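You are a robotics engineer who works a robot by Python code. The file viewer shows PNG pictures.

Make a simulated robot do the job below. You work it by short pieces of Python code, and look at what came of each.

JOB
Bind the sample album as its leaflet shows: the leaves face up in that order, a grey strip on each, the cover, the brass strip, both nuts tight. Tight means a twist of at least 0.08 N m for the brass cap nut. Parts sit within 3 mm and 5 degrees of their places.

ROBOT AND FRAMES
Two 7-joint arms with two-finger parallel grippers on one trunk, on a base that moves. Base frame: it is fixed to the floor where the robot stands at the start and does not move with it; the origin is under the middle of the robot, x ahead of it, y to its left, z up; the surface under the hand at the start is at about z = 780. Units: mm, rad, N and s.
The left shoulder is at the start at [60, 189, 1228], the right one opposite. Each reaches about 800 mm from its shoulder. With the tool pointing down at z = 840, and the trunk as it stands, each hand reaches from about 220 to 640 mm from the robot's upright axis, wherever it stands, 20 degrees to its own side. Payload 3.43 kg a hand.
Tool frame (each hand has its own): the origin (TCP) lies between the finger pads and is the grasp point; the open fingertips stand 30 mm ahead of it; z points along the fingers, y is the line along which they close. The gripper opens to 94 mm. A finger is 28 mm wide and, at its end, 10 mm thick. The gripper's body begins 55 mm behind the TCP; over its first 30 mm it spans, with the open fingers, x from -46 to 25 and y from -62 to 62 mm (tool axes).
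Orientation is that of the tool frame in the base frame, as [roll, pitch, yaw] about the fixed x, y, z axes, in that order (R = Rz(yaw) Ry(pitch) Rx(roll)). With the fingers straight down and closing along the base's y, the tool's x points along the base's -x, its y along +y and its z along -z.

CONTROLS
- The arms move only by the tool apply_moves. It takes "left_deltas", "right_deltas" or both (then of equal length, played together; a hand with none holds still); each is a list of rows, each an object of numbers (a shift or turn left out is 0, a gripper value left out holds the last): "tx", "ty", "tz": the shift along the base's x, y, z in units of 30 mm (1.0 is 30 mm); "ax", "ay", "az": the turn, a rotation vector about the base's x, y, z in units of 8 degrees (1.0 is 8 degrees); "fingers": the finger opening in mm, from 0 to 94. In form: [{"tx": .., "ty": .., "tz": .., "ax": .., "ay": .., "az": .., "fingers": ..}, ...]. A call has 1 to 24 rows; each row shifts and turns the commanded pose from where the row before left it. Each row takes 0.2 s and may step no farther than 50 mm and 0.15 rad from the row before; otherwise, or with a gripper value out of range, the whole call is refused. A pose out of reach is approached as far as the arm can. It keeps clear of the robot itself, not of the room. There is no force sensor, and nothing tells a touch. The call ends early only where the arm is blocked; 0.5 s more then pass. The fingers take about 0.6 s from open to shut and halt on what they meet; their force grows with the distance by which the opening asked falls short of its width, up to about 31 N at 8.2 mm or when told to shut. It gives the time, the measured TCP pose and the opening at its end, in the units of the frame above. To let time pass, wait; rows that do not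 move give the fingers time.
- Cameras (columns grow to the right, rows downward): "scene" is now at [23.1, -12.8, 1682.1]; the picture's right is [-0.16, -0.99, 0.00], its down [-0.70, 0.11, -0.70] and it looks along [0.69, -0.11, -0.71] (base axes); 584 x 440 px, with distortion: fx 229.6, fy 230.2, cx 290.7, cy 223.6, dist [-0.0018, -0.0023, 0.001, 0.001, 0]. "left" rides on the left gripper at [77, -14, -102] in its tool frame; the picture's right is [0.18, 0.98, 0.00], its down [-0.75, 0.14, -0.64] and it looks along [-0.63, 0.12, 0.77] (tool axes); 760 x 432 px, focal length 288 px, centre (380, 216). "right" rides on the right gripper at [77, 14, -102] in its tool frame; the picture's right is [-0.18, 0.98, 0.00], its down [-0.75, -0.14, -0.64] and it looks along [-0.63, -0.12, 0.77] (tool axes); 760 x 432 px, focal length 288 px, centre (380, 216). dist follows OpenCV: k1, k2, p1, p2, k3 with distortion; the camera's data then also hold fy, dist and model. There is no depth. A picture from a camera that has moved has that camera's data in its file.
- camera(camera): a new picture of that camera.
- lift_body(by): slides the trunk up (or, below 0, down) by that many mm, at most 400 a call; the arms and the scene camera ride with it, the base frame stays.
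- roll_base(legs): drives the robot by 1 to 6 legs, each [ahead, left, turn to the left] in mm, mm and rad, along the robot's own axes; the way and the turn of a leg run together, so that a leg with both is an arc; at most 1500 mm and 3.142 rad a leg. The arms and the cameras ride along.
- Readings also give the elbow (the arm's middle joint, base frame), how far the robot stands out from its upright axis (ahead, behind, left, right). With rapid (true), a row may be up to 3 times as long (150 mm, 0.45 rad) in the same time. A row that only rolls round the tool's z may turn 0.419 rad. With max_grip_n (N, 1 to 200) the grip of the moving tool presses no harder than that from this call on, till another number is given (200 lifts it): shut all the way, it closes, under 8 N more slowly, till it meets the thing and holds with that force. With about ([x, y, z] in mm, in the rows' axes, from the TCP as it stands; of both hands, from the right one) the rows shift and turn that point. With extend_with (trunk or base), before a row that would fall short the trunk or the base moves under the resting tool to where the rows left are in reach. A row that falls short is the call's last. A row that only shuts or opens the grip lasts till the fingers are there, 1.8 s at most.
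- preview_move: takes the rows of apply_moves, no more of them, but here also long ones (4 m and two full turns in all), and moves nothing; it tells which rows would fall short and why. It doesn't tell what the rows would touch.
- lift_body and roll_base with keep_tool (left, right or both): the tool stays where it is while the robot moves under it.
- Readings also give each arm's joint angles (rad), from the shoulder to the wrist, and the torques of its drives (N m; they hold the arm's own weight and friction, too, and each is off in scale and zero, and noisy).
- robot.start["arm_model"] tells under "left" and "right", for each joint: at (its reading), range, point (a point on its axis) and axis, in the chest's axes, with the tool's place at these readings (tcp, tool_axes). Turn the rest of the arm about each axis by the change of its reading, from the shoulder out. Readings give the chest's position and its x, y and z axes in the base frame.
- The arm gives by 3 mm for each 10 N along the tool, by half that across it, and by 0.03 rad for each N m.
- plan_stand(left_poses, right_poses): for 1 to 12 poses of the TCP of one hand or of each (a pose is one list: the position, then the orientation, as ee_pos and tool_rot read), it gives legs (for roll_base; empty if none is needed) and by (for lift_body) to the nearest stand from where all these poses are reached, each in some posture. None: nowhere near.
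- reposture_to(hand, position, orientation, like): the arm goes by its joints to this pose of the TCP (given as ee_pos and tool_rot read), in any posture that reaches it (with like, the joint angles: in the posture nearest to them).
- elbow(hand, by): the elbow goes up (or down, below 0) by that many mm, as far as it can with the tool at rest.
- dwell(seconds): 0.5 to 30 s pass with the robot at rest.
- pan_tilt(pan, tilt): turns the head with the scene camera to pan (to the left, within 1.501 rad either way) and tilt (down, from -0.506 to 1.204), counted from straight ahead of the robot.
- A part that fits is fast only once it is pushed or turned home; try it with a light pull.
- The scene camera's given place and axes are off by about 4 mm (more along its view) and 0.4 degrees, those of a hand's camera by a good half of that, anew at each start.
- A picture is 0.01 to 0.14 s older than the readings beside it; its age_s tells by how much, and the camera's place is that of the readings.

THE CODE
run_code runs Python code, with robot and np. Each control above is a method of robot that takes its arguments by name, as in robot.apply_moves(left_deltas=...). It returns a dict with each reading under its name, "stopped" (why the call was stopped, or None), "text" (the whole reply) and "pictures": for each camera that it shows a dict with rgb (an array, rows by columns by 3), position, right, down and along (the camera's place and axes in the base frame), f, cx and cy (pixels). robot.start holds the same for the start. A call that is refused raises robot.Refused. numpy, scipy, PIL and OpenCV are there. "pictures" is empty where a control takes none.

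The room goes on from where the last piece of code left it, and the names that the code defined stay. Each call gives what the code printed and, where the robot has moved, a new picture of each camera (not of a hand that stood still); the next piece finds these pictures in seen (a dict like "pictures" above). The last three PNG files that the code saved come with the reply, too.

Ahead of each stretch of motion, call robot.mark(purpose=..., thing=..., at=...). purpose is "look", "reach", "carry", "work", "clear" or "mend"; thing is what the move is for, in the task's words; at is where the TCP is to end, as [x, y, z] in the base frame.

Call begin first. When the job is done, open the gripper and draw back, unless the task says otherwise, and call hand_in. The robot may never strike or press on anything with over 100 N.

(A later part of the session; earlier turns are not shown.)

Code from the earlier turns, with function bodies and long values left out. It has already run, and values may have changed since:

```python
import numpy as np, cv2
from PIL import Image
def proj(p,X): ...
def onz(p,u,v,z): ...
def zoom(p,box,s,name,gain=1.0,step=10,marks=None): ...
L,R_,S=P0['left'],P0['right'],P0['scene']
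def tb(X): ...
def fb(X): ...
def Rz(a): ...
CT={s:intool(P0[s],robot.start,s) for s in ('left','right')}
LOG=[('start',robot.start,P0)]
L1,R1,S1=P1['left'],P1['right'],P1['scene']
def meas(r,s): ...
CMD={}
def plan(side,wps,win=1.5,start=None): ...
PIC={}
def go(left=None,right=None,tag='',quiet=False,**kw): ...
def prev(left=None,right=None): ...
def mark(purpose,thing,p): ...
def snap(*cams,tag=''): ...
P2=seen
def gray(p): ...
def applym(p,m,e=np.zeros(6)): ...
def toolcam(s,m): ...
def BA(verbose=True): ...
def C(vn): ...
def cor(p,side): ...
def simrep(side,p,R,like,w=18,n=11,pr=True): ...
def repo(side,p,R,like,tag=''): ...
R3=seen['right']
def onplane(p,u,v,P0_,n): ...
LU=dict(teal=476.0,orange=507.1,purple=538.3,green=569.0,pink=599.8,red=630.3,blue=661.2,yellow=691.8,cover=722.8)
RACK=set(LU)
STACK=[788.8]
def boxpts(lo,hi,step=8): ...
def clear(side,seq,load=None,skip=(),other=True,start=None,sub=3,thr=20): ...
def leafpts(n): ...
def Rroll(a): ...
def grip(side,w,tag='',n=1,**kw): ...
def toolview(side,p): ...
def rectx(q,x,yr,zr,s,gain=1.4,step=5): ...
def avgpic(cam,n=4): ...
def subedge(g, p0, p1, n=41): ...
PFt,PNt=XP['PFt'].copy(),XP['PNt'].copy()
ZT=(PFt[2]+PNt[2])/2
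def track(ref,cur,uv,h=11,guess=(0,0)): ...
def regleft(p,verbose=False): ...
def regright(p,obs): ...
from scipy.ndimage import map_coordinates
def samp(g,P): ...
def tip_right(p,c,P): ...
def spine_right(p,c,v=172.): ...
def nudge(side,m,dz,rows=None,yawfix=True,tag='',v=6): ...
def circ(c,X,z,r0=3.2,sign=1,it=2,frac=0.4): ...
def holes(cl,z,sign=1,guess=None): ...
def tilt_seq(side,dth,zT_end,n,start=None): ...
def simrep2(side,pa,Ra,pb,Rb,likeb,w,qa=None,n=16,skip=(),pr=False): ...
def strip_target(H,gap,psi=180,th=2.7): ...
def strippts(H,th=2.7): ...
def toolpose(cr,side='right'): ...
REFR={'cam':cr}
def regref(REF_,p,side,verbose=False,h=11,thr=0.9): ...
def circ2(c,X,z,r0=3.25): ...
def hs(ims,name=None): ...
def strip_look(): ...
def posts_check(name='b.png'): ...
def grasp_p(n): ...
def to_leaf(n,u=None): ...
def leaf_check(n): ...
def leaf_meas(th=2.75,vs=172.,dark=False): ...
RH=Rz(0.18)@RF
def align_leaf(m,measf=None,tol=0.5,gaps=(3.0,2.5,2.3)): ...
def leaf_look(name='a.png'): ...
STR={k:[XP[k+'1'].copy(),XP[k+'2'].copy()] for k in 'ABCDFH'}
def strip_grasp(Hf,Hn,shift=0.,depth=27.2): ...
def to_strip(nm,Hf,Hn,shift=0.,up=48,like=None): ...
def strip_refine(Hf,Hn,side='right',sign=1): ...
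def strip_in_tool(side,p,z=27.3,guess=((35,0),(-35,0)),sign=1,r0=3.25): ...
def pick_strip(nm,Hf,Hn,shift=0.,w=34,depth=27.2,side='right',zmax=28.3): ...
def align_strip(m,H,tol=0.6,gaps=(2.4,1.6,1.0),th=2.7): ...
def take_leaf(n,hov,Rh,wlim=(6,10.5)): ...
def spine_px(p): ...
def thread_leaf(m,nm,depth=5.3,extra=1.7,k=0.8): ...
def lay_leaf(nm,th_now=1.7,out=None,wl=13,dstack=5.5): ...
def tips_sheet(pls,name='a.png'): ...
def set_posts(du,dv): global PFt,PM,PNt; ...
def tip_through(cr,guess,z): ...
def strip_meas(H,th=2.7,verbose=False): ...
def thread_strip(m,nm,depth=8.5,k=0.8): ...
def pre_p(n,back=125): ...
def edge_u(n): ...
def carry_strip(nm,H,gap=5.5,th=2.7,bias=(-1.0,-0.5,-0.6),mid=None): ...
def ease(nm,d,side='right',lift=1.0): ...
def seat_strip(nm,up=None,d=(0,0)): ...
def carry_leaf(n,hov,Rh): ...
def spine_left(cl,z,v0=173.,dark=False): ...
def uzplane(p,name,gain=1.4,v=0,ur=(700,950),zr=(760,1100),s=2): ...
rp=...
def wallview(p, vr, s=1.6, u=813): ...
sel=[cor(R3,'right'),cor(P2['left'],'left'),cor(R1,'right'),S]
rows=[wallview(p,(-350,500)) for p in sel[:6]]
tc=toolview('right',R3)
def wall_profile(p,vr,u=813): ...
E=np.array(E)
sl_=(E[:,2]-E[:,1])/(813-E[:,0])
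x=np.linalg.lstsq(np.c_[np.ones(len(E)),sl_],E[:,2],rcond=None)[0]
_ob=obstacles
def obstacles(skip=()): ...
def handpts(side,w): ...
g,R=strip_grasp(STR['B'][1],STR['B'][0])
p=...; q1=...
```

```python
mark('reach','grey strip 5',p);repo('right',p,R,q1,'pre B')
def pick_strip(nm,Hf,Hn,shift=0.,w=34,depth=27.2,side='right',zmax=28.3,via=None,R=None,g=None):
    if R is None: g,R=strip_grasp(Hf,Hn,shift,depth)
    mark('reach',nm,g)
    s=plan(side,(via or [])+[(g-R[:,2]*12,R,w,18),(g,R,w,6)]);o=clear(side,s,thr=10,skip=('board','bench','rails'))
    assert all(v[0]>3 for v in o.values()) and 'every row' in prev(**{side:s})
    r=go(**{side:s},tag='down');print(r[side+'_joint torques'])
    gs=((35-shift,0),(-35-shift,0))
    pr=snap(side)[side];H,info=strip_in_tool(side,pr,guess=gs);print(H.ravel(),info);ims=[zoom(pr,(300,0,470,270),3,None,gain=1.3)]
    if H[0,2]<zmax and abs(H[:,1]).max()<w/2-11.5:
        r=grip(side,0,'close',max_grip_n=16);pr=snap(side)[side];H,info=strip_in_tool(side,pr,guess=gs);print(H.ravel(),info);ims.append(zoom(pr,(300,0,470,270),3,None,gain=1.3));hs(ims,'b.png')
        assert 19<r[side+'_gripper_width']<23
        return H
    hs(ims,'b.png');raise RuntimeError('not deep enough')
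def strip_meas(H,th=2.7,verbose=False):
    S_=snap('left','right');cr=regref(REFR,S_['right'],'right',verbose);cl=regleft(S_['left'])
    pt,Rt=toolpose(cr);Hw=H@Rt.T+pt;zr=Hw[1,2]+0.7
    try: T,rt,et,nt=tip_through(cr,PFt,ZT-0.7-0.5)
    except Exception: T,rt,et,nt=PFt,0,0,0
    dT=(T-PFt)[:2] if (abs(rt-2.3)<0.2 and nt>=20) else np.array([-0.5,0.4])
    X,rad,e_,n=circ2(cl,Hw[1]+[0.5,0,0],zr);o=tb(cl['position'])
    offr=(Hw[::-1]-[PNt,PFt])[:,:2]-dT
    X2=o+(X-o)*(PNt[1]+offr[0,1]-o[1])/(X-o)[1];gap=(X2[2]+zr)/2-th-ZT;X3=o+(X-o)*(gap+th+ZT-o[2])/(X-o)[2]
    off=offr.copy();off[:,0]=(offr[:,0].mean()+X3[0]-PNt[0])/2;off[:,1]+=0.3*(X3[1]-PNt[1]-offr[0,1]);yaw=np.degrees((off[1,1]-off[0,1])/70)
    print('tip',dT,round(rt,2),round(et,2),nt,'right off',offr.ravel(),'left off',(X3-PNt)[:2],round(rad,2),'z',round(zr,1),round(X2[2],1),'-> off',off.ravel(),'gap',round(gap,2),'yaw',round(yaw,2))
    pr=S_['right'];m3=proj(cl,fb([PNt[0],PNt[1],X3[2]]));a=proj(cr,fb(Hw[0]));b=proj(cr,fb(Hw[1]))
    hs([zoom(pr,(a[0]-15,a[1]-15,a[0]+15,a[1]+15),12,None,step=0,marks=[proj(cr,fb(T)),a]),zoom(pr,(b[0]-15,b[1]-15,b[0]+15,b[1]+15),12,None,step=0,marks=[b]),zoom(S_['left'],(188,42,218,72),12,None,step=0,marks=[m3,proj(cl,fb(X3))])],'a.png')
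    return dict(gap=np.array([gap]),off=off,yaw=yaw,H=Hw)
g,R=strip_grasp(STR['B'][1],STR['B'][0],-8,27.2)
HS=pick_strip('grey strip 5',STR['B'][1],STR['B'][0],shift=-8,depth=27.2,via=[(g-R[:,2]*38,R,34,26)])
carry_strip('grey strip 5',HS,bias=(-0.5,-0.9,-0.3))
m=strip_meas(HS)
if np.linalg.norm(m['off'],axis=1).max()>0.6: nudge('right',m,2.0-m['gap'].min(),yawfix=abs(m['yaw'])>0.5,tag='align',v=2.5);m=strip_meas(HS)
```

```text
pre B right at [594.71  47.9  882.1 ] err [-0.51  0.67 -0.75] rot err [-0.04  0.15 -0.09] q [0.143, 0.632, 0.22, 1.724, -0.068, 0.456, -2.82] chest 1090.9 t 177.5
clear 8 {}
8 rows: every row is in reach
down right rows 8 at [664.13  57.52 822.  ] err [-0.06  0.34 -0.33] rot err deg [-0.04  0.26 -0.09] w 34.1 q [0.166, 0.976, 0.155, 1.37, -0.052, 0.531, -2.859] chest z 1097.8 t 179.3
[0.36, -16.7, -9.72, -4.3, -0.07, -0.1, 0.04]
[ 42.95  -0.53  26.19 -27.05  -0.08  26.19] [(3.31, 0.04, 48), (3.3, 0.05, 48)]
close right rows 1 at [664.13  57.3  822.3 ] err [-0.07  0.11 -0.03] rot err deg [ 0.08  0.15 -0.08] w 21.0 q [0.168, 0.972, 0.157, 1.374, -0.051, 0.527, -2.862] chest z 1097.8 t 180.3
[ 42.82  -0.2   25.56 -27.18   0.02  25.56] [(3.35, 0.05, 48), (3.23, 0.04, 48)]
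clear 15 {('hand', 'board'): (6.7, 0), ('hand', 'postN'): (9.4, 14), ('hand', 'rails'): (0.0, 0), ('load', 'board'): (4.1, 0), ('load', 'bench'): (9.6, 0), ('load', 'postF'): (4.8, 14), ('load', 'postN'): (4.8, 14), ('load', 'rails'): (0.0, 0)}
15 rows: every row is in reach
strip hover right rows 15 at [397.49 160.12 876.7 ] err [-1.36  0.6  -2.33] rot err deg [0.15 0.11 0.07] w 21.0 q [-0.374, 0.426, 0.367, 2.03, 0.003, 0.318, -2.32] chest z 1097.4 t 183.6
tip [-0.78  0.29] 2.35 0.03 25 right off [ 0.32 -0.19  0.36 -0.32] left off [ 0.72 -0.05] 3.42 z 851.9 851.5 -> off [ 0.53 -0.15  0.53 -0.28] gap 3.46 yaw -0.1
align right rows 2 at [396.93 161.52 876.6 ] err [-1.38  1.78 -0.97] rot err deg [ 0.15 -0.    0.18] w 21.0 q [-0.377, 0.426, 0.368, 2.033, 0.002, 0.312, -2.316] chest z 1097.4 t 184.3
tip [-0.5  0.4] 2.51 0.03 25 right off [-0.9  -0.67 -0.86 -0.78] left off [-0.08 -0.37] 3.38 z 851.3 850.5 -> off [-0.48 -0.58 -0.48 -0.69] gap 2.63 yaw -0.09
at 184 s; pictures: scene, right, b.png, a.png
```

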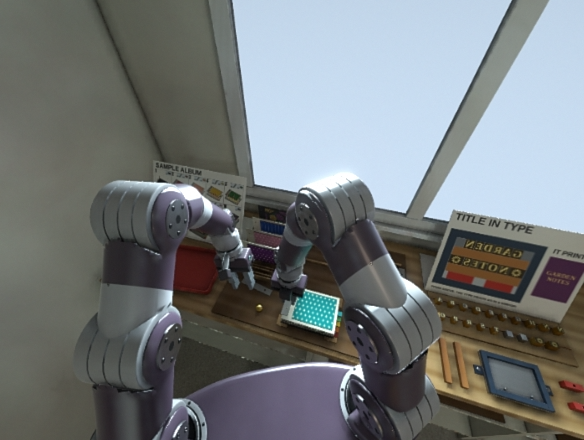

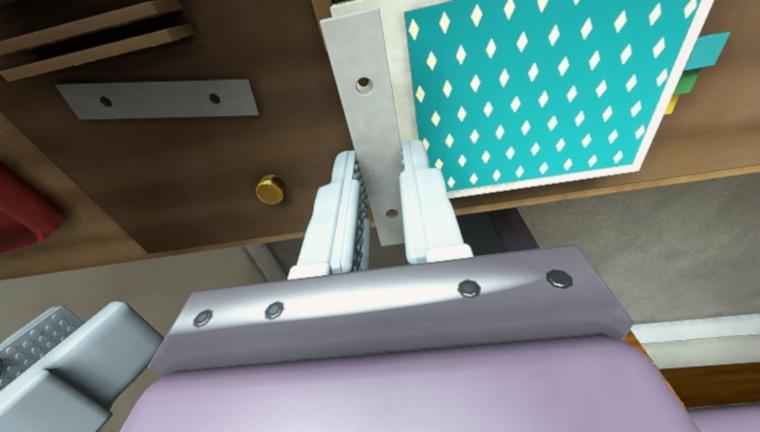

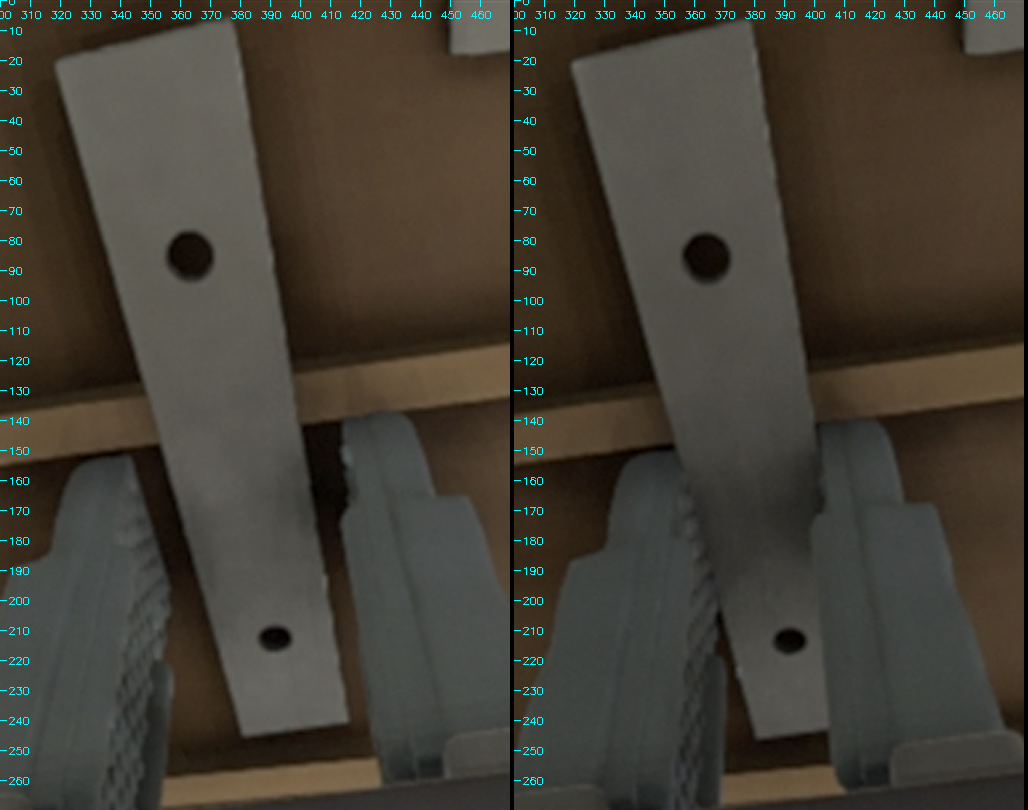

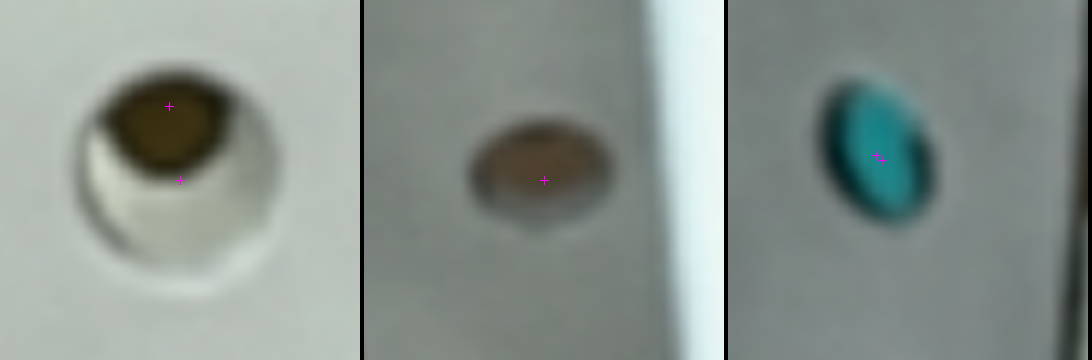

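```python
def strip_look():
    S_=snap('left','right');pr=S_['right']
    hs([zoom(pr,(320,30,430,260),3.6,None,step=10),zoom(S_['left'],(170,0,290,200),4.1,None,step=10)],'a.png');return S_
ok=thread_strip(m,'grey strip 5');print(ok)
if ok: seat_strip('grey strip 5');tips_sheet([PIC['left']],'b.png')
```

```text
thread right rows 5 at [397.18 160.31 867.4 ] err [-1.52  0.06  0.97] rot err deg [ 0.15 -0.    0.07] w 21.0 q [-0.374, 0.452, 0.379, 2.018, 0.003, 0.29, -2.321] chest z 1097.4 t 185.6
torque change [ 0.13  0.04  0.04  0.31 -0.15 -0.05  0.1 ] sank 9.58 of 11.13
True
seat right rows 4 at [397.85 160.29 850.3 ] err [-0.85  0.05  0.7 ] rot err deg [0.15 0.11 0.07] w 21.0 q [-0.375, 0.492, 0.401, 1.998, 0.003, 0.248, -2.318] chest z 1097.4 t 186.6
[0.13, -11.46, -7.48, -2.08, 0.06, 0.03, 0.02]
up right rows 7 at [431.29  92.04 915.9 ] err [-0.71  0.04  0.9 ] rot err deg [0.2  0.34 0.21] w 16.4 q [-0.14, 0.288, 0.344, 2.117, 0.012, 0.391, -2.78] chest z 1097.4 t 189.0
at 189 s; pictures: scene, right, a.png, c.png, b.png
```

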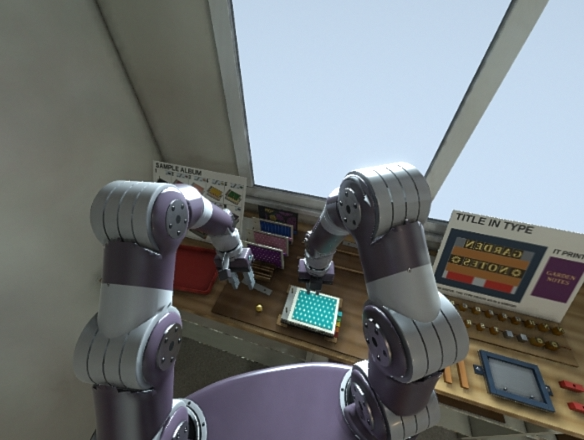

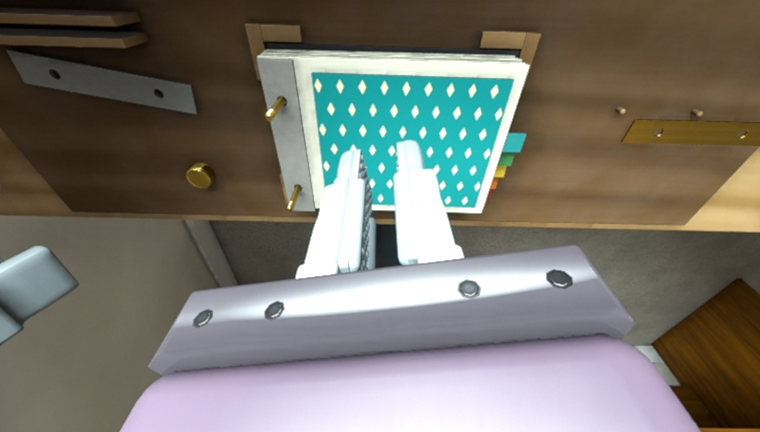

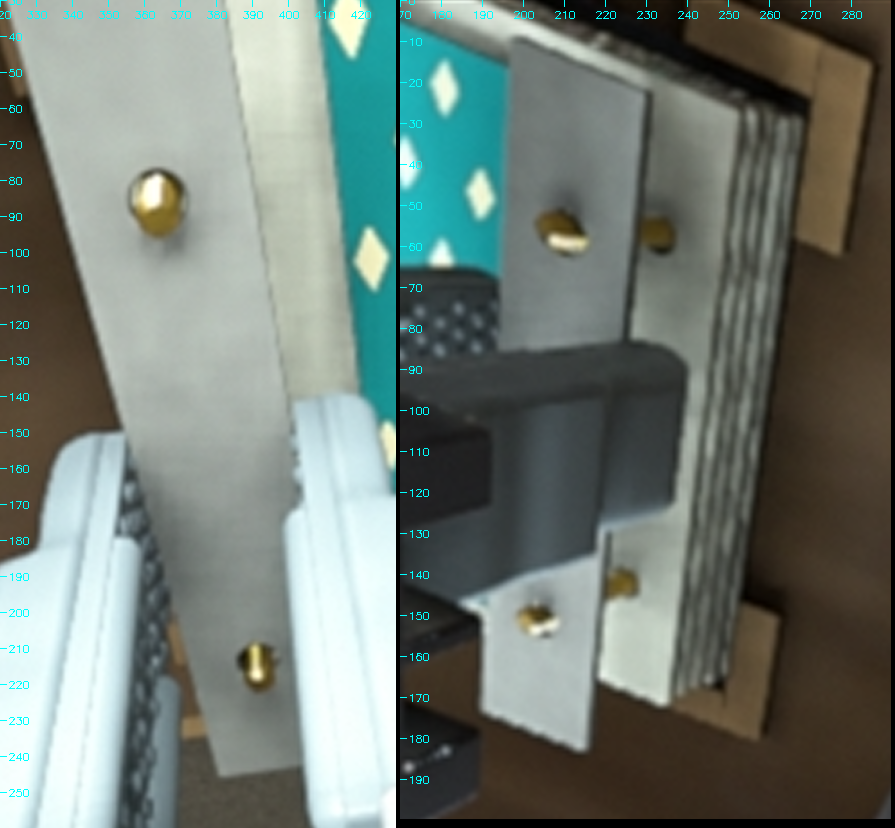

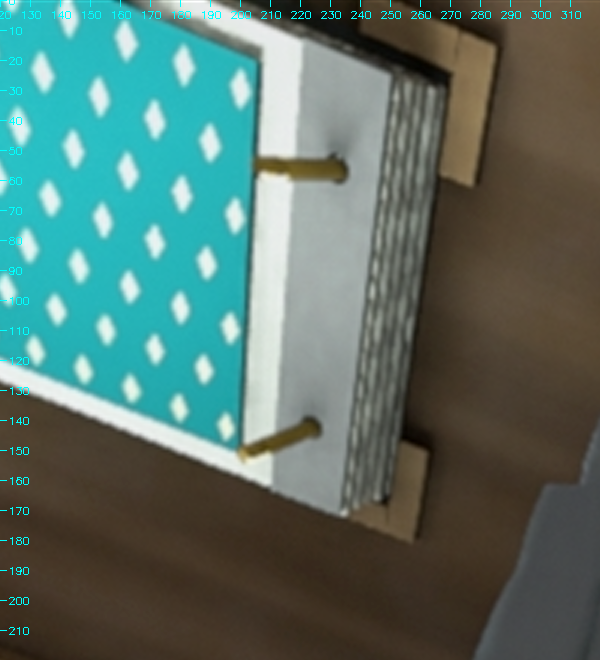

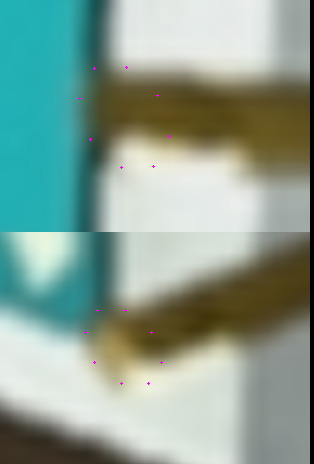

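```python
import inspect
print(STACK,RACK,LU)
snap('scene','left','right')
from PIL import Image
for k in ['scene','left','right']:
    Image.fromarray(PIC[k]['rgb']).save(f'/tmp/now_{k}.png')
```

```text
[817.6] {'purple', 'pink', 'cover', 'blue'} {'teal': 476.0, 'orange': 507.1, 'purple': 538.3, 'green': 569.0, 'pink': 599.8, 'red': 630.3, 'blue': 661.2, 'yellow': 691.8, 'cover': 722.8}
at 189 s; pictures: now_scene.png, now_left.png, now_right.png
```

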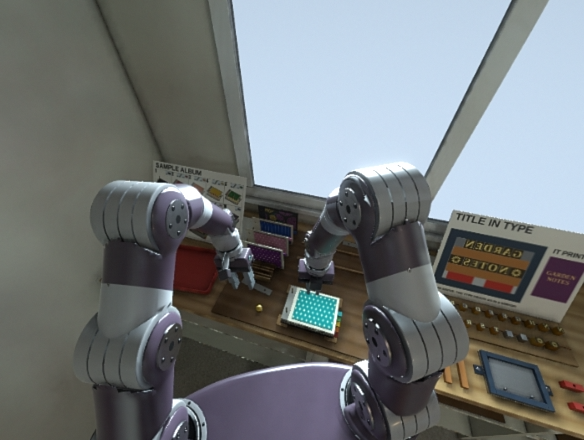

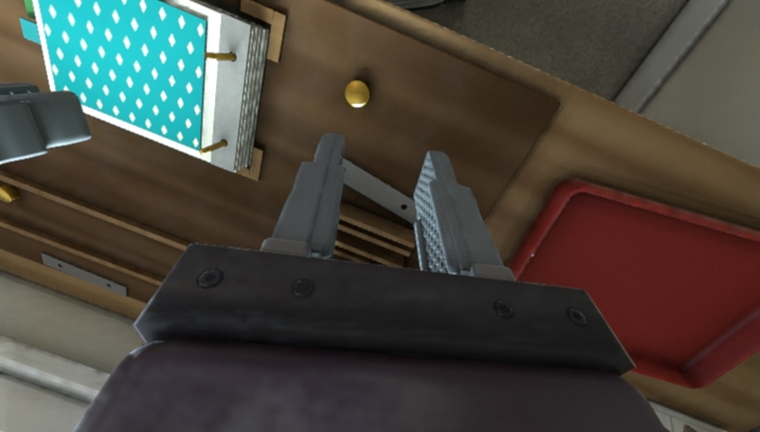

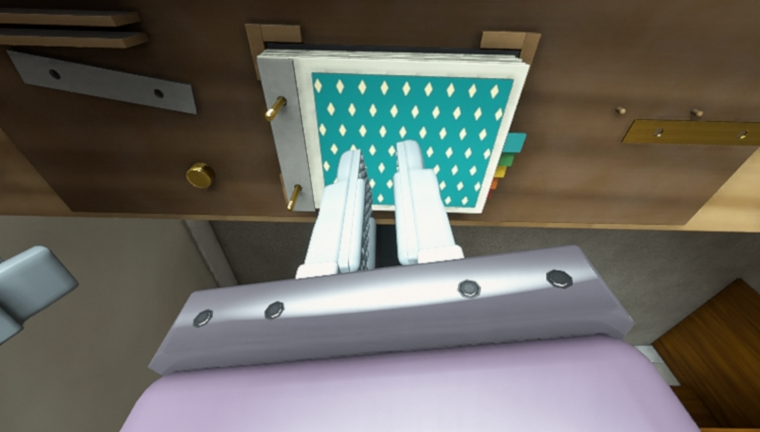

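```python
to_leaf('blue',u=635); leaf_check('blue')
```

```text
q0 [-0.14  0.3   0.34  2.11 -0.    0.39 -2.77] 0.0 q1 [ 0.42  0.86  0.53  1.19 -1.75 -1.27 -2.54] 0.0 len 321.0 box [432.    92.   908.27] [681.84 158.06 930.37]
clear 15 {('hand', 'cover'): (33.7, 9), ('hand', 'blue'): (23.8, 10)}
pre blue right at [635.64 127.25 919.4 ] err [ 0.64 -0.29  0.65] rot err [-0.04  0.07  0.04] q [0.422, 0.857, 0.497, 1.227, -1.744, -1.265, -2.553] chest 1097.1 t 191.3
at 191 s; pictures: scene, right, a.png
```

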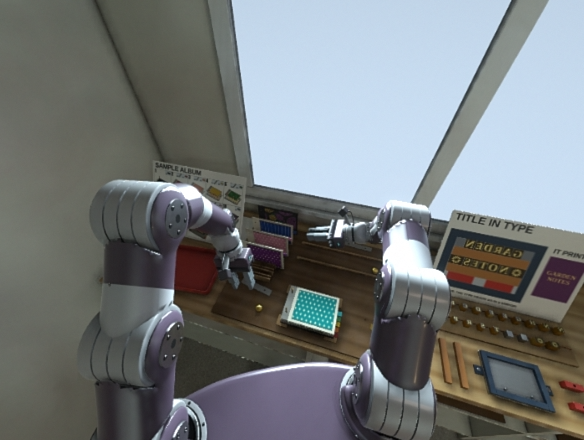

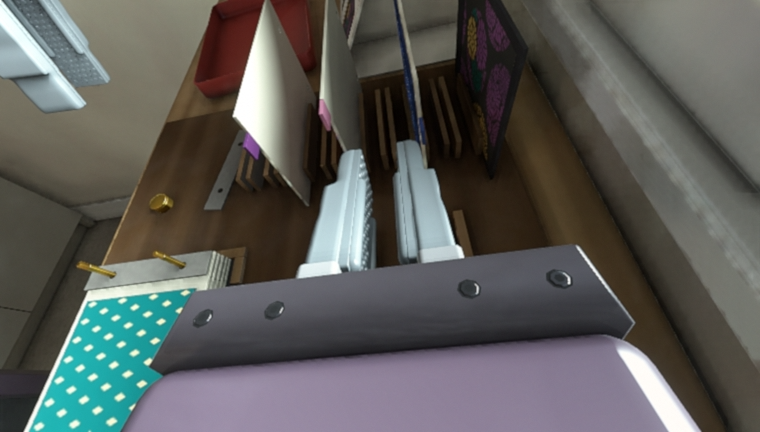

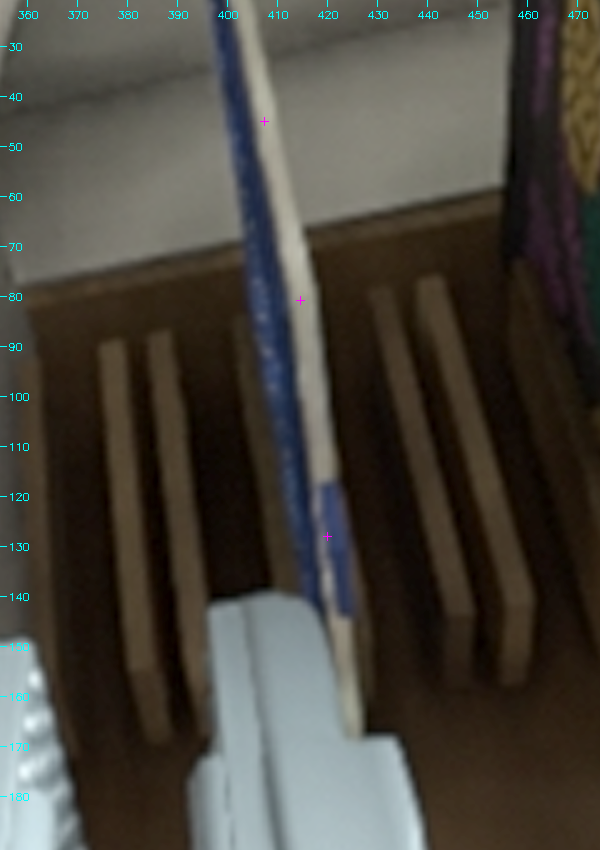

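```python
PCOV1=PIC['right']
take_leaf('blue',np.array([434.5,24.7,855.5]),RH); m=leaf_meas()
print(spine_left(regleft(PIC['left']),ZT+m['gap'].mean()+2.75))
```

```text
clear 9 {}
clear 22 {('hand', 'stack'): (7.4, 19), ('load', 'board'): (1.5, 0), ('load', 'bench'): (7.0, 0), ('load', 'postF'): (8.7, 21), ('load', 'postN'): (8.7, 21), ('load', 'rails'): (6.6, 2), ('load', 'comb'): (0.0, 0)}
31 rows: every row is in reach
at blue right rows 9 at [663.02 242.9  875.6 ] err [ 0.62 -2.1  -0.4 ] rot err deg [-0.04  0.11  0.14] w 16.4 q [0.19, 1.131, 0.389, 0.949, -1.602, -1.143, -2.419] chest z 1097.1 t 193.4
close right rows 1 at [662.94 243.75 876.3 ] err [ 0.54 -1.25  0.3 ] rot err deg [-0.04  0.13  0.14] w 8.8 q [0.188, 1.133, 0.389, 0.948, -1.6, -1.143, -2.417] chest z 1097.1 t 194.0
hover right rows 22 at [436.04  25.4  856.1 ] err [1.54 0.7  0.6 ] rot err deg [0.04 0.02 0.05] w 8.8 q [0.716, 1.063, 0.599, 1.438, -2.194, -1.595, -1.539] chest z 1097.1 t 198.7
gap [4.77 4.56] off near [0.96 1.79] far [1.45 2.17] yaw 0.31 | by spacing gap 5.91 [(3.11, 0.06), (3.15, 0.06)]
(np.float64(174.51097596395178), np.float64(0.6105178690071045), np.float64(0.06454465198660841))
at 199 s; pictures: scene, right, b.png, a.png
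```

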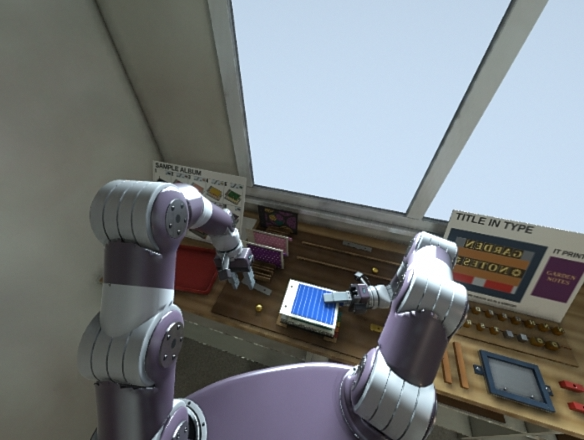

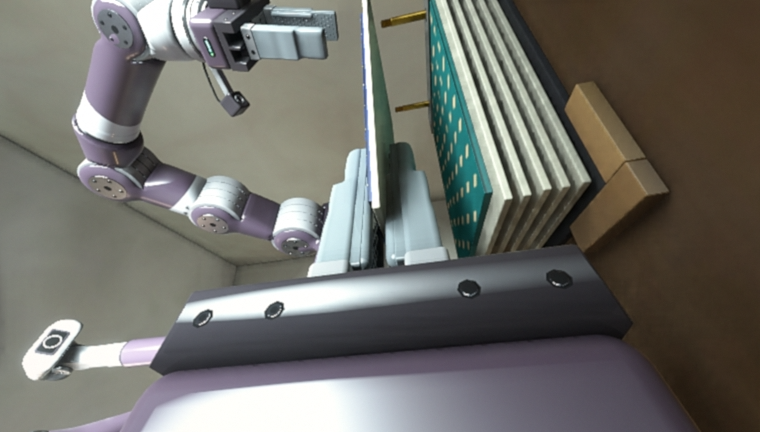

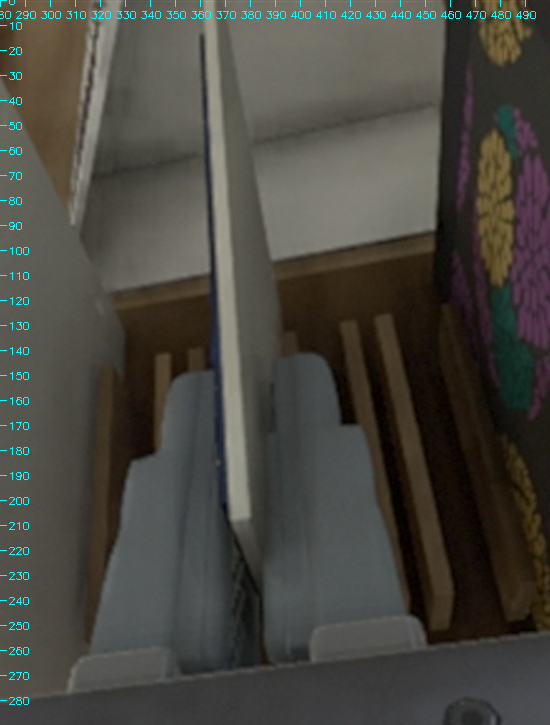

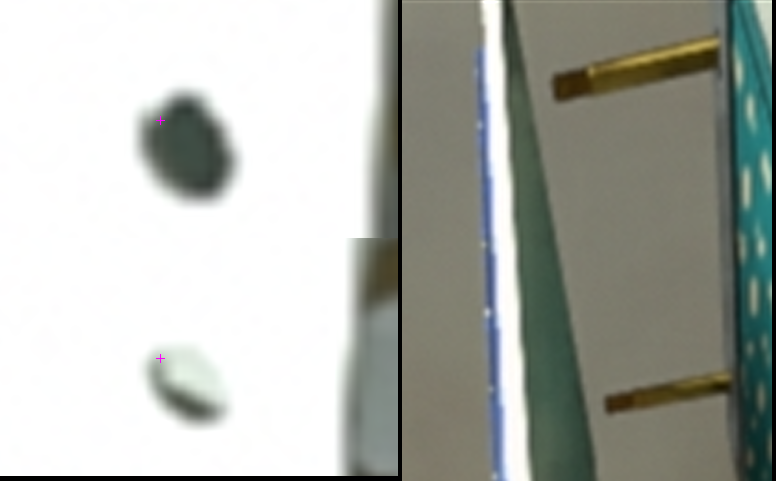

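```python
mark('carry','blue leaf',CMD['right'][0]+[-1.2,-2,-2])
nudge('right',m,2.6-m['gap'].min(),yawfix=False,v=2.5); m=leaf_meas()
print(spine_left(regleft(PIC['left']),ZT+m['gap'].mean()+2.75))
```

```text
right rows 3 at [432.6   22.87 852.8 ] err [-0.7   0.15 -0.74] rot err deg [0.04 0.02 0.05] w 8.8 q [0.726, 1.068, 0.602, 1.435, -2.204, -1.593, -1.543] chest z 1097.1 t 199.6
gap [2.91 2.49] off near [-0.94 -0.2 ] far [-0.66  0.14] yaw 0.28 | by spacing gap 3.38 [(3.12, 0.07), (3.51, 0.09)]
(np.float64(172.28751662672454), np.float64(0.4157098532379557), np.float64(0.05084501274023978))
at 200 s; pictures: scene, right, a.png
```

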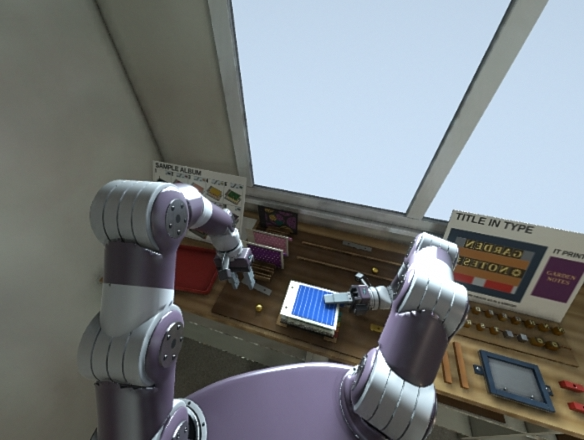

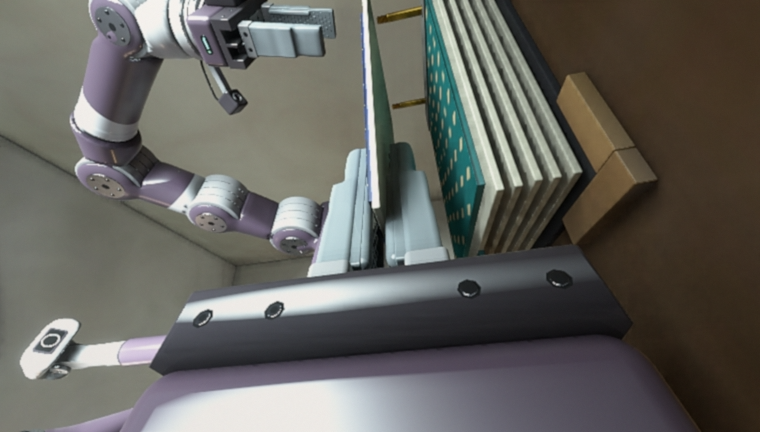

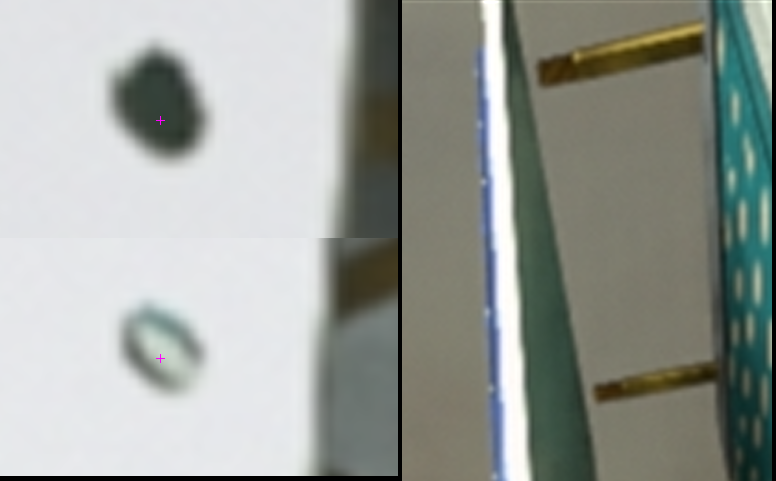

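```python
m['off'][:,0]=-0.9
fl=thread_leaf(m,'blue leaf',k=1.0)
```

```text
thread right rows 6 at [434.38  22.61 846.3 ] err [ 0.19 -0.27  0.76] rot err deg [ 0.54  0.3  -0.12] w 8.8 q [0.728, 1.079, 0.602, 1.426, -2.204, -1.574, -1.532] chest z 1097.1 t 201.2
[0.57, -13.31, -6.74, -1.21, -0.12, -0.59, 0.08]
flex px [-1.28 -1.07 -1.12 -1.16 -1.29]
at 201 s; pictures: scene, right, a.png
```

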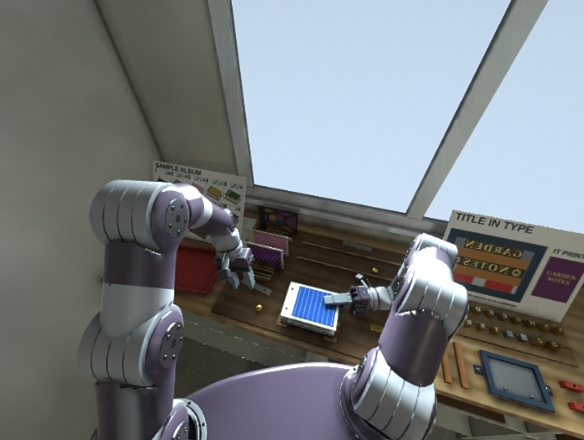

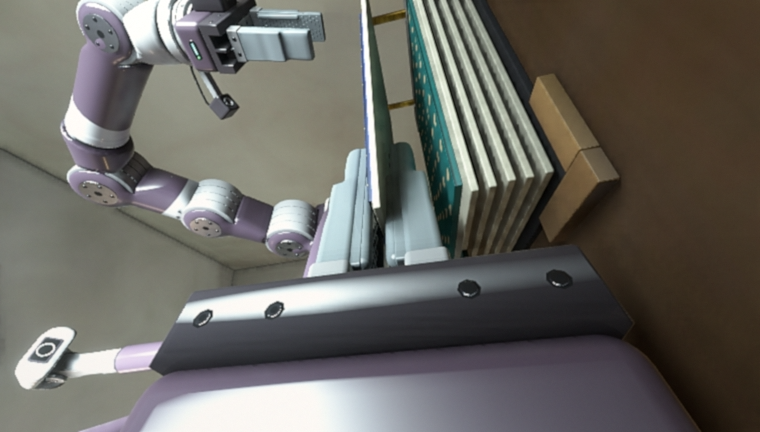

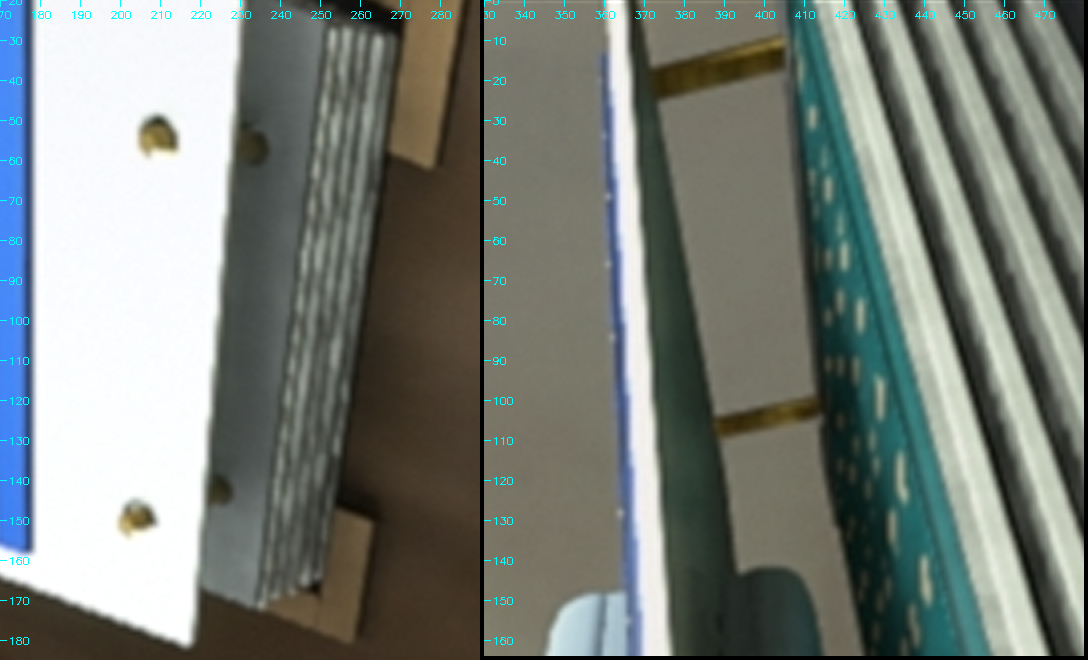

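```python
pl=PIC['left'];cl=regleft(pl)
z=ZT-6.2+2.75
print(spine_left(cl,z),PNt,PFt)
ims=[]
for P in (PNt,PFt):
    c_=np.array([P[0],P[1],z]);mm=proj(cl,fb(c_));th=np.linspace(0,2*np.pi,17)[:-1]
    im=zoom(pl,(mm[0]-14,mm[1]-12,mm[0]+14,mm[1]+12),20,None,step=0).copy()
    for t in th:
        q=proj(cl,fb(c_+[3.2*np.cos(t),3.2*np.sin(t),0]));cv2.circle(im,(int(round((q[0]-mm[0]+14)*20)),int(round((q[1]-mm[1]+12)*20))),2,(255,0,255),-1)
        q=proj(cl,fb(P+[2.4*np.cos(t),2.4*np.sin(t),-0.5]));cv2.circle(im,(int(round((q[0]-mm[0]+14)*20)),int(round((q[1]-mm[1]+12)*20))),2,(0,255,255),-1)
    ims.append(im)
    print(proj(cl,fb(c_+[1,0,0]))-mm,proj(cl,fb(c_+[0,1,0]))-mm)
hs(ims,'a.png')
# far edge of leaf in left picture now, and at the hover before
def faredge(cl,z,u0=473):
    g=gray(cl);vs=np.array([152,156,160,164,168.]);us=np.arange(-6,5,0.05)+u0;out=[]
    for v in vs:
        X=np.stack(np.broadcast_arrays(us[None,:],(v+np.arange(-1,2))[:,None],z),-1);uv=proj(cl,fb(X));I=map_coordinates(g,[uv[...,1],uv[...,0]],order=3,mode='nearest').mean(0)
        bg=np.median(I[:25]);k=np.argmax(abs(I-bg)>50);out.append(us[k])
    return np.array(out)
print('now',faredge(cl,z))
hv=[l for l in LOG if 'left' in l[2]][-2][2]['left'];print('hover',faredge(regleft(hv),ZT+2.4+2.75))
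```

```text
(np.float64(172.06519990694918), np.float64(0.6136030678941718), np.float64(0.027761985860621508)) [372.19 160.62 845.58] [442.15 160.27 845.56]
[-0.09  1.58] [1.42 0.59]
[-0.07  1.15] [1.21 0.48]
now [467. 467. 467. 467. 467.]
hover [467. 467. 467. 467. 467.]
at 201 s; pictures: a.png
```

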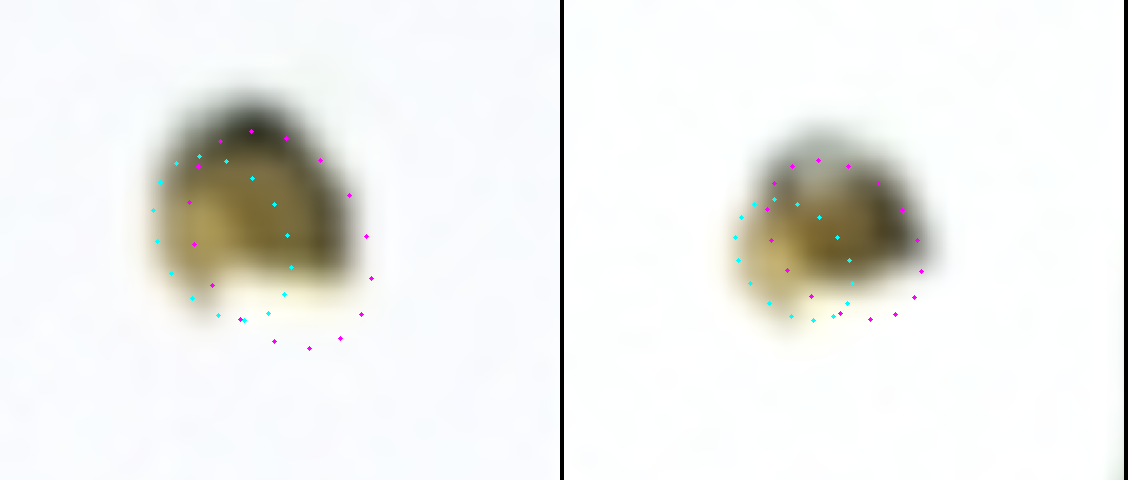

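```python
print('now',faredge(cl,z,466))
print('hover',faredge(regleft(hv),ZT+2.4+2.75,466))
hv0=[l for l in LOG if 'left' in l[2]][-3][2]['left'];print('hover0',faredge(regleft(hv0),ZT+4.56+2.75,466))
for tag,r,pp in LOG[-40:]:
    print(tag,list(pp.keys()),r['time_s'],np.round(meas(r,'right')[0],1), r['right_joint torques'])
```

```text
now [465.9  465.8  465.75 465.75 465.55]
hover [466.4  466.1  466.15 466.2  466.1 ]
hover0 [468.35 468.4  468.15 468.15 468.2 ]
 ['right'] 113.8 [602.4 -31.6 823.7] [0.04, -14.73, -9.21, -3.4, -0.02, 0.17, 0.08]
 ['left', 'right'] 118.4 [411.9 159.9 879. ] [0.09, -11.04, -7.97, -2.93, -0.09, 0.12, 0.04]
 ['left', 'right'] 118.4 [411.9 159.9 879. ] [0.09, -11.04, -7.97, -2.93, -0.09, 0.12, 0.04]
 ['left', 'right'] 119.4 [409.7 161.3 875.4] [-0.17, -11.71, -7.81, -2.39, -0.01, 0.0, 0.04]
 ['left', 'right'] 120.7 [408.1 162.2 863.5] [-0.06, -10.91, -7.51, -1.91, 0.08, 0.17, 0.01]
grey strip 3 placed ['left', 'right'] 124.5 [433.1  91.6 914. ] [0.46, -9.61, -7.5, -2.71, 0.02, 0.05, -0.02]
 ['right'] 127.4 [569.6 127.3 918.3] [0.03, -13.7, -8.91, -2.66, 0.5, -0.85, -0.01]
 ['right'] 130.0 [570.1 244.8 876.2] [0.19, -14.65, -9.14, -3.26, 0.48, -1.01, 0.01]
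 ['left', 'right'] 134.9 [435.2  24.2 855.2] [0.64, -12.67, -6.57, -0.43, 0.06, -1.33, 0.05]
 ['left', 'right'] 135.6 [433.6  25.1 853.3] [0.43, -12.33, -6.27, -0.7, 0.06, -1.25, -0.02]
 ['left', 'right'] 137.1 [433.4  25.2 845.7] [0.09, -12.68, -6.19, -0.26, -0.01, -1.15, 0.06]
 ['left', 'right'] 139.5 [432.5  26.7 844.1] [0.47, -12.21, -6.83, -0.7, 0.08, -1.15, -0.01]
green leaf placed ['left', 'right'] 142.2 [440.2 -73.6 881.7] [0.09, -11.34, -7.67, -1.36, 0.24, -0.79, -0.08]
 ['right'] 145.2 [558.9 125.1 868.8] [0.31, -13.64, -9.12, -4.21, 0.08, 0.05, -0.02]
 ['right'] 146.7 [562.4 126.5 821.6] [-0.29, -15.27, -8.69, -2.89, -0.04, -0.06, 0.02]
 ['right'] 147.7 [562.  126.2 821.7] [0.17, -14.68, -9.24, -3.08, 0.02, 0.03, 0.0]
 ['left', 'right'] 150.6 [404.8 161.1 878.5] [-0.09, -11.32, -7.72, -2.36, -0.02, 0.03, 0.03]
 ['left', 'right'] 151.1 [405.3 160.2 877. ] [0.49, -10.98, -8.03, -2.94, -0.1, 0.03, 0.05]
 ['left', 'right'] 152.5 [406.8 160.4 867.6] [0.31, -8.13, -5.03, -1.13, -0.06, -0.02, 0.02]
 ['left', 'right'] 154.0 [405.8 159.7 864.6] [0.48, -11.31, -7.89, -2.47, 0.04, 0.05, 0.02]
grey strip 4 placed ['left', 'right'] 157.7 [431.3  91.7 913.6] [0.64, -9.64, -7.69, -3.21, 0.0, 0.07, 0.09]
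 ['right'] 160.0 [478.7 127.1 919.5] [-0.14, -9.25, -8.58, -2.58, 0.39, -1.08, 0.04]
 ['right'] 162.7 [476.7 245.2 878.4] [-0.18, -11.01, -8.21, -2.88, 0.31, -0.98, -0.04]
 ['left', 'right'] 167.8 [434.9  23.6 855.7] [0.31, -12.56, -6.63, -1.17, 0.11, -1.29, 0.07]
 ['left', 'right'] 168.7 [434.9  23.8 851.5] [0.1, -12.36, -6.22, -1.04, 0.22, -1.22, -0.03]
 ['left', 'right'] 170.1 [436.6  24.4 844.3] [0.0, -12.38, -6.24, -0.66, 0.13, -1.15, 0.01]
 ['left', 'right'] 171.8 [435.4  27.5 843.3] [0.03, -12.65, -6.91, -0.77, 0.12, -1.13, 0.06]
teal leaf placed ['left', 'right'] 174.5 [439.  -72.9 880.4] [0.11, -11.04, -7.96, -2.06, 0.28, -0.84, -0.04]
 ['right'] 179.3 [664.1  57.5 822. ] [0.36, -16.7, -9.72, -4.3, -0.07, -0.1, 0.04]
 ['right'] 180.3 [664.1  57.3 822.3] [-0.34, -16.66, -9.94, -4.11, 0.04, -0.02, 0.06]
 ['left', 'right'] 183.6 [397.5 160.1 876.7] [0.22, -11.14, -7.54, -2.28, -0.03, 0.06, 0.04]
 ['left', 'right'] 184.3 [396.9 161.5 876.6] [0.17, -11.12, -7.72, -2.28, 0.08, 0.08, -0.02]
 ['left', 'right'] 185.6 [397.2 160.3 867.4] [0.3, -11.08, -7.68, -1.97, -0.07, 0.03, 0.08]
grey strip 5 placed ['left', 'right'] 189.0 [431.3  92.  915.9] [0.37, -9.0, -8.01, -3.15, -0.04, 0.12, -0.02]
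 ['scene', 'left', 'right'] 189.0 [431.3  92.  915.9] [0.37, -9.0, -8.01, -3.15, -0.04, 0.12, -0.02]
 ['right'] 191.3 [635.6 127.2 919.4] [0.45, -15.63, -10.04, -3.83, 0.53, -0.91, 0.02]
 ['right'] 194.0 [662.9 243.7 876.3] [0.43, -17.09, -9.98, -4.22, 0.74, -0.86, 0.0]
 ['left', 'right'] 198.7 [436.   25.4 856.1] [-0.17, -13.93, -6.41, -0.28, 0.09, -1.13, 0.03]
 ['left', 'right'] 199.6 [432.6  22.9 852.8] [0.48, -12.9, -6.29, -1.1, 0.0, -1.17, 0.02]
 ['left', 'right'] 201.2 [434.4  22.6 846.3] [0.57, -13.31, -6.74, -1.21, -0.12, -0.59, 0.08]
at 201 s; pictures: none, as the robot has not moved
```

```python
before=spine_px([l for l in LOG if 'left' in l[2]][-2][2]['right'])
p,R,w=CMD['right']
mark('work','blue leaf (thread onto the posts)',p+[1.3,0.2,0])
r=go(right=[(p+np.array([1.4,0.2,0])*f,R,w) for f in (0.4,0.8,1.0)],tag='ease');print(r['right_joint torques']);S_=leaf_look()
print('flex',spine_px(S_['right'])-before)
```

```text
ease right rows 3 at [434.93  23.09 845.4 ] err [-0.67  0.02 -0.14] rot err deg [0.58 0.2  0.28] w 8.8 q [0.724, 1.086, 0.597, 1.417, -2.204, -1.578, -1.527] chest z 1096.1 t 202.0
[0.37, -13.11, -7.05, -1.68, 0.38, -0.52, -0.06]
flex [-1.66 -1.51 -1.55 -1.59 -1.64]
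at 202 s; pictures: scene, a.png
```

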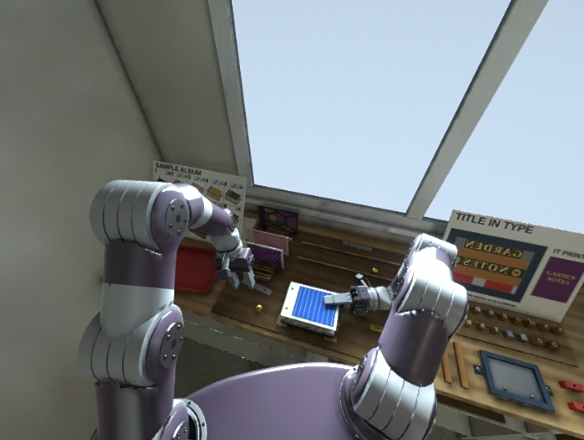

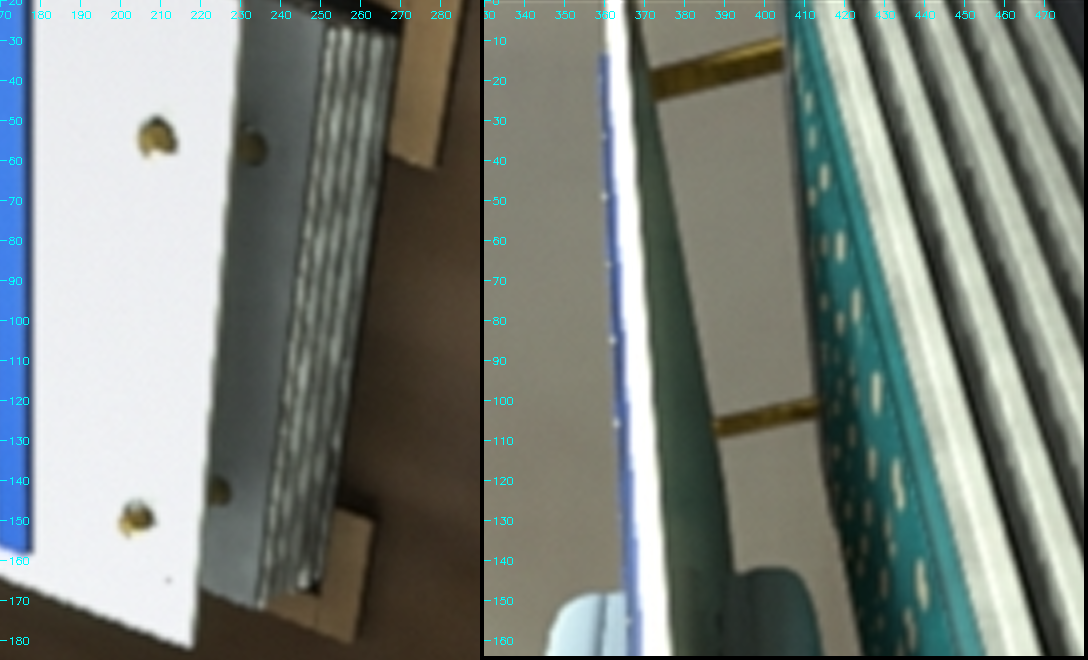

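```python
def holes_sheet(z,name='a.png',pl=None):
    pl=pl or PIC['left'];cl=regleft(pl);ims=[]
    for P in (PNt,PFt):
        c_=np.array([P[0],P[1],z]);mm=proj(cl,fb(c_));th=np.linspace(0,2*np.pi,17)[:-1]
        im=zoom(pl,(mm[0]-14,mm[1]-12,mm[0]+14,mm[1]+12),20,None,step=0).copy()
        for t in th:
            q=proj(cl,fb(c_+[3.2*np.cos(t),3.2*np.sin(t),0]));cv2.circle(im,(int(round((q[0]-mm[0]+14)*20)),int(round((q[1]-mm[1]+12)*20))),2,(255,0,255),-1)
            q=proj(cl,fb(P+[2.4*np.cos(t),2.4*np.sin(t),-0.5]));cv2.circle(im,(int(round((q[0]-mm[0]+14)*20)),int(round((q[1]-mm[1]+12)*20))),2,(0,255,255),-1)
        ims.append(im)
    hs(ims,name);return cl
cl=holes_sheet(z);print(spine_left(cl,z),faredge(cl,z,466))
```

```text
(np.float64(172.0856221200505), np.float64(0.6252305236112221), np.float64(0.05919302016289407)) [466.2  466.   466.05 465.8  465.85]
at 202 s; pictures: a.png
```

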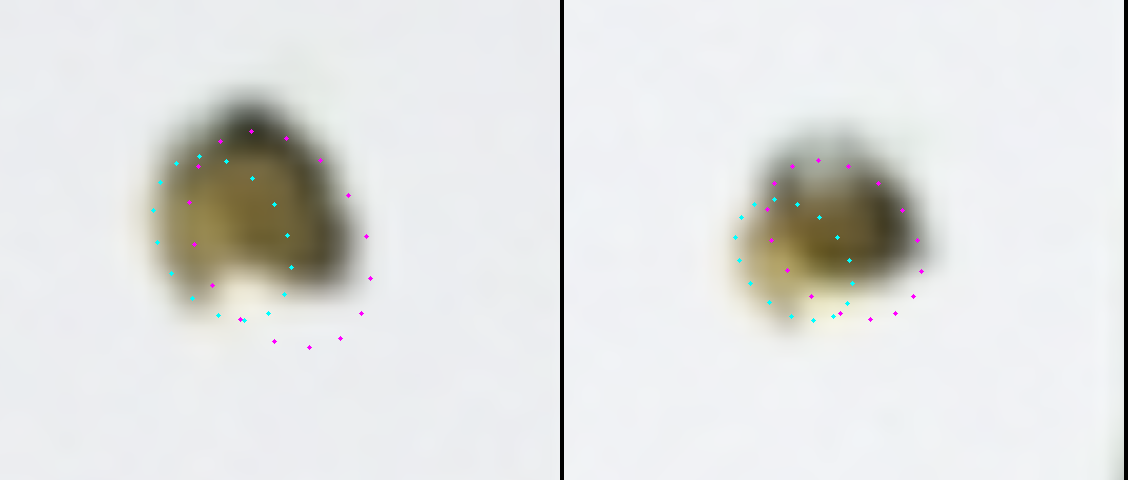

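```python
p,R,w=CMD['right']
mark('mend','blue leaf (caught on the posts)',p+[0.2,0.2,-0.3])
r=go(right=[(p+np.array(d),R,w) for d in ([0,0.1,1.6],[0.1,0.2,3.0],[0.2,0.2,2.6],[0.2,0.2,1.2],[0.2,0.2,-0.2])],tag='ease');print(r['right_joint torques']);S_=leaf_look()
print('flex',spine_px(S_['right'])-before);cl=holes_sheet(z,'b.png');print(spine_left(cl,z),faredge(cl,z,466))
```

```text
ease right rows 5 at [435.02  23.13 843.9 ] err [-0.78 -0.14 -1.44] rot err deg [ 0.09  0.02 -0.12] w 8.8 q [0.724, 1.08, 0.602, 1.422, -2.201, -1.566, -1.531] chest z 1096.1 t 203.2
[0.49, -13.63, -5.93, -0.12, 0.08, -1.19, -0.06]
flex [-0.57 -0.41 -0.47 -0.56 -0.67]
(np.float64(174.72481252866737), np.float64(0.4171034770731127), np.float64(0.05767559805664746)) [465.05 465.1  464.85 464.85 464.65]
at 203 s; pictures: scene, a.png, b.png
```

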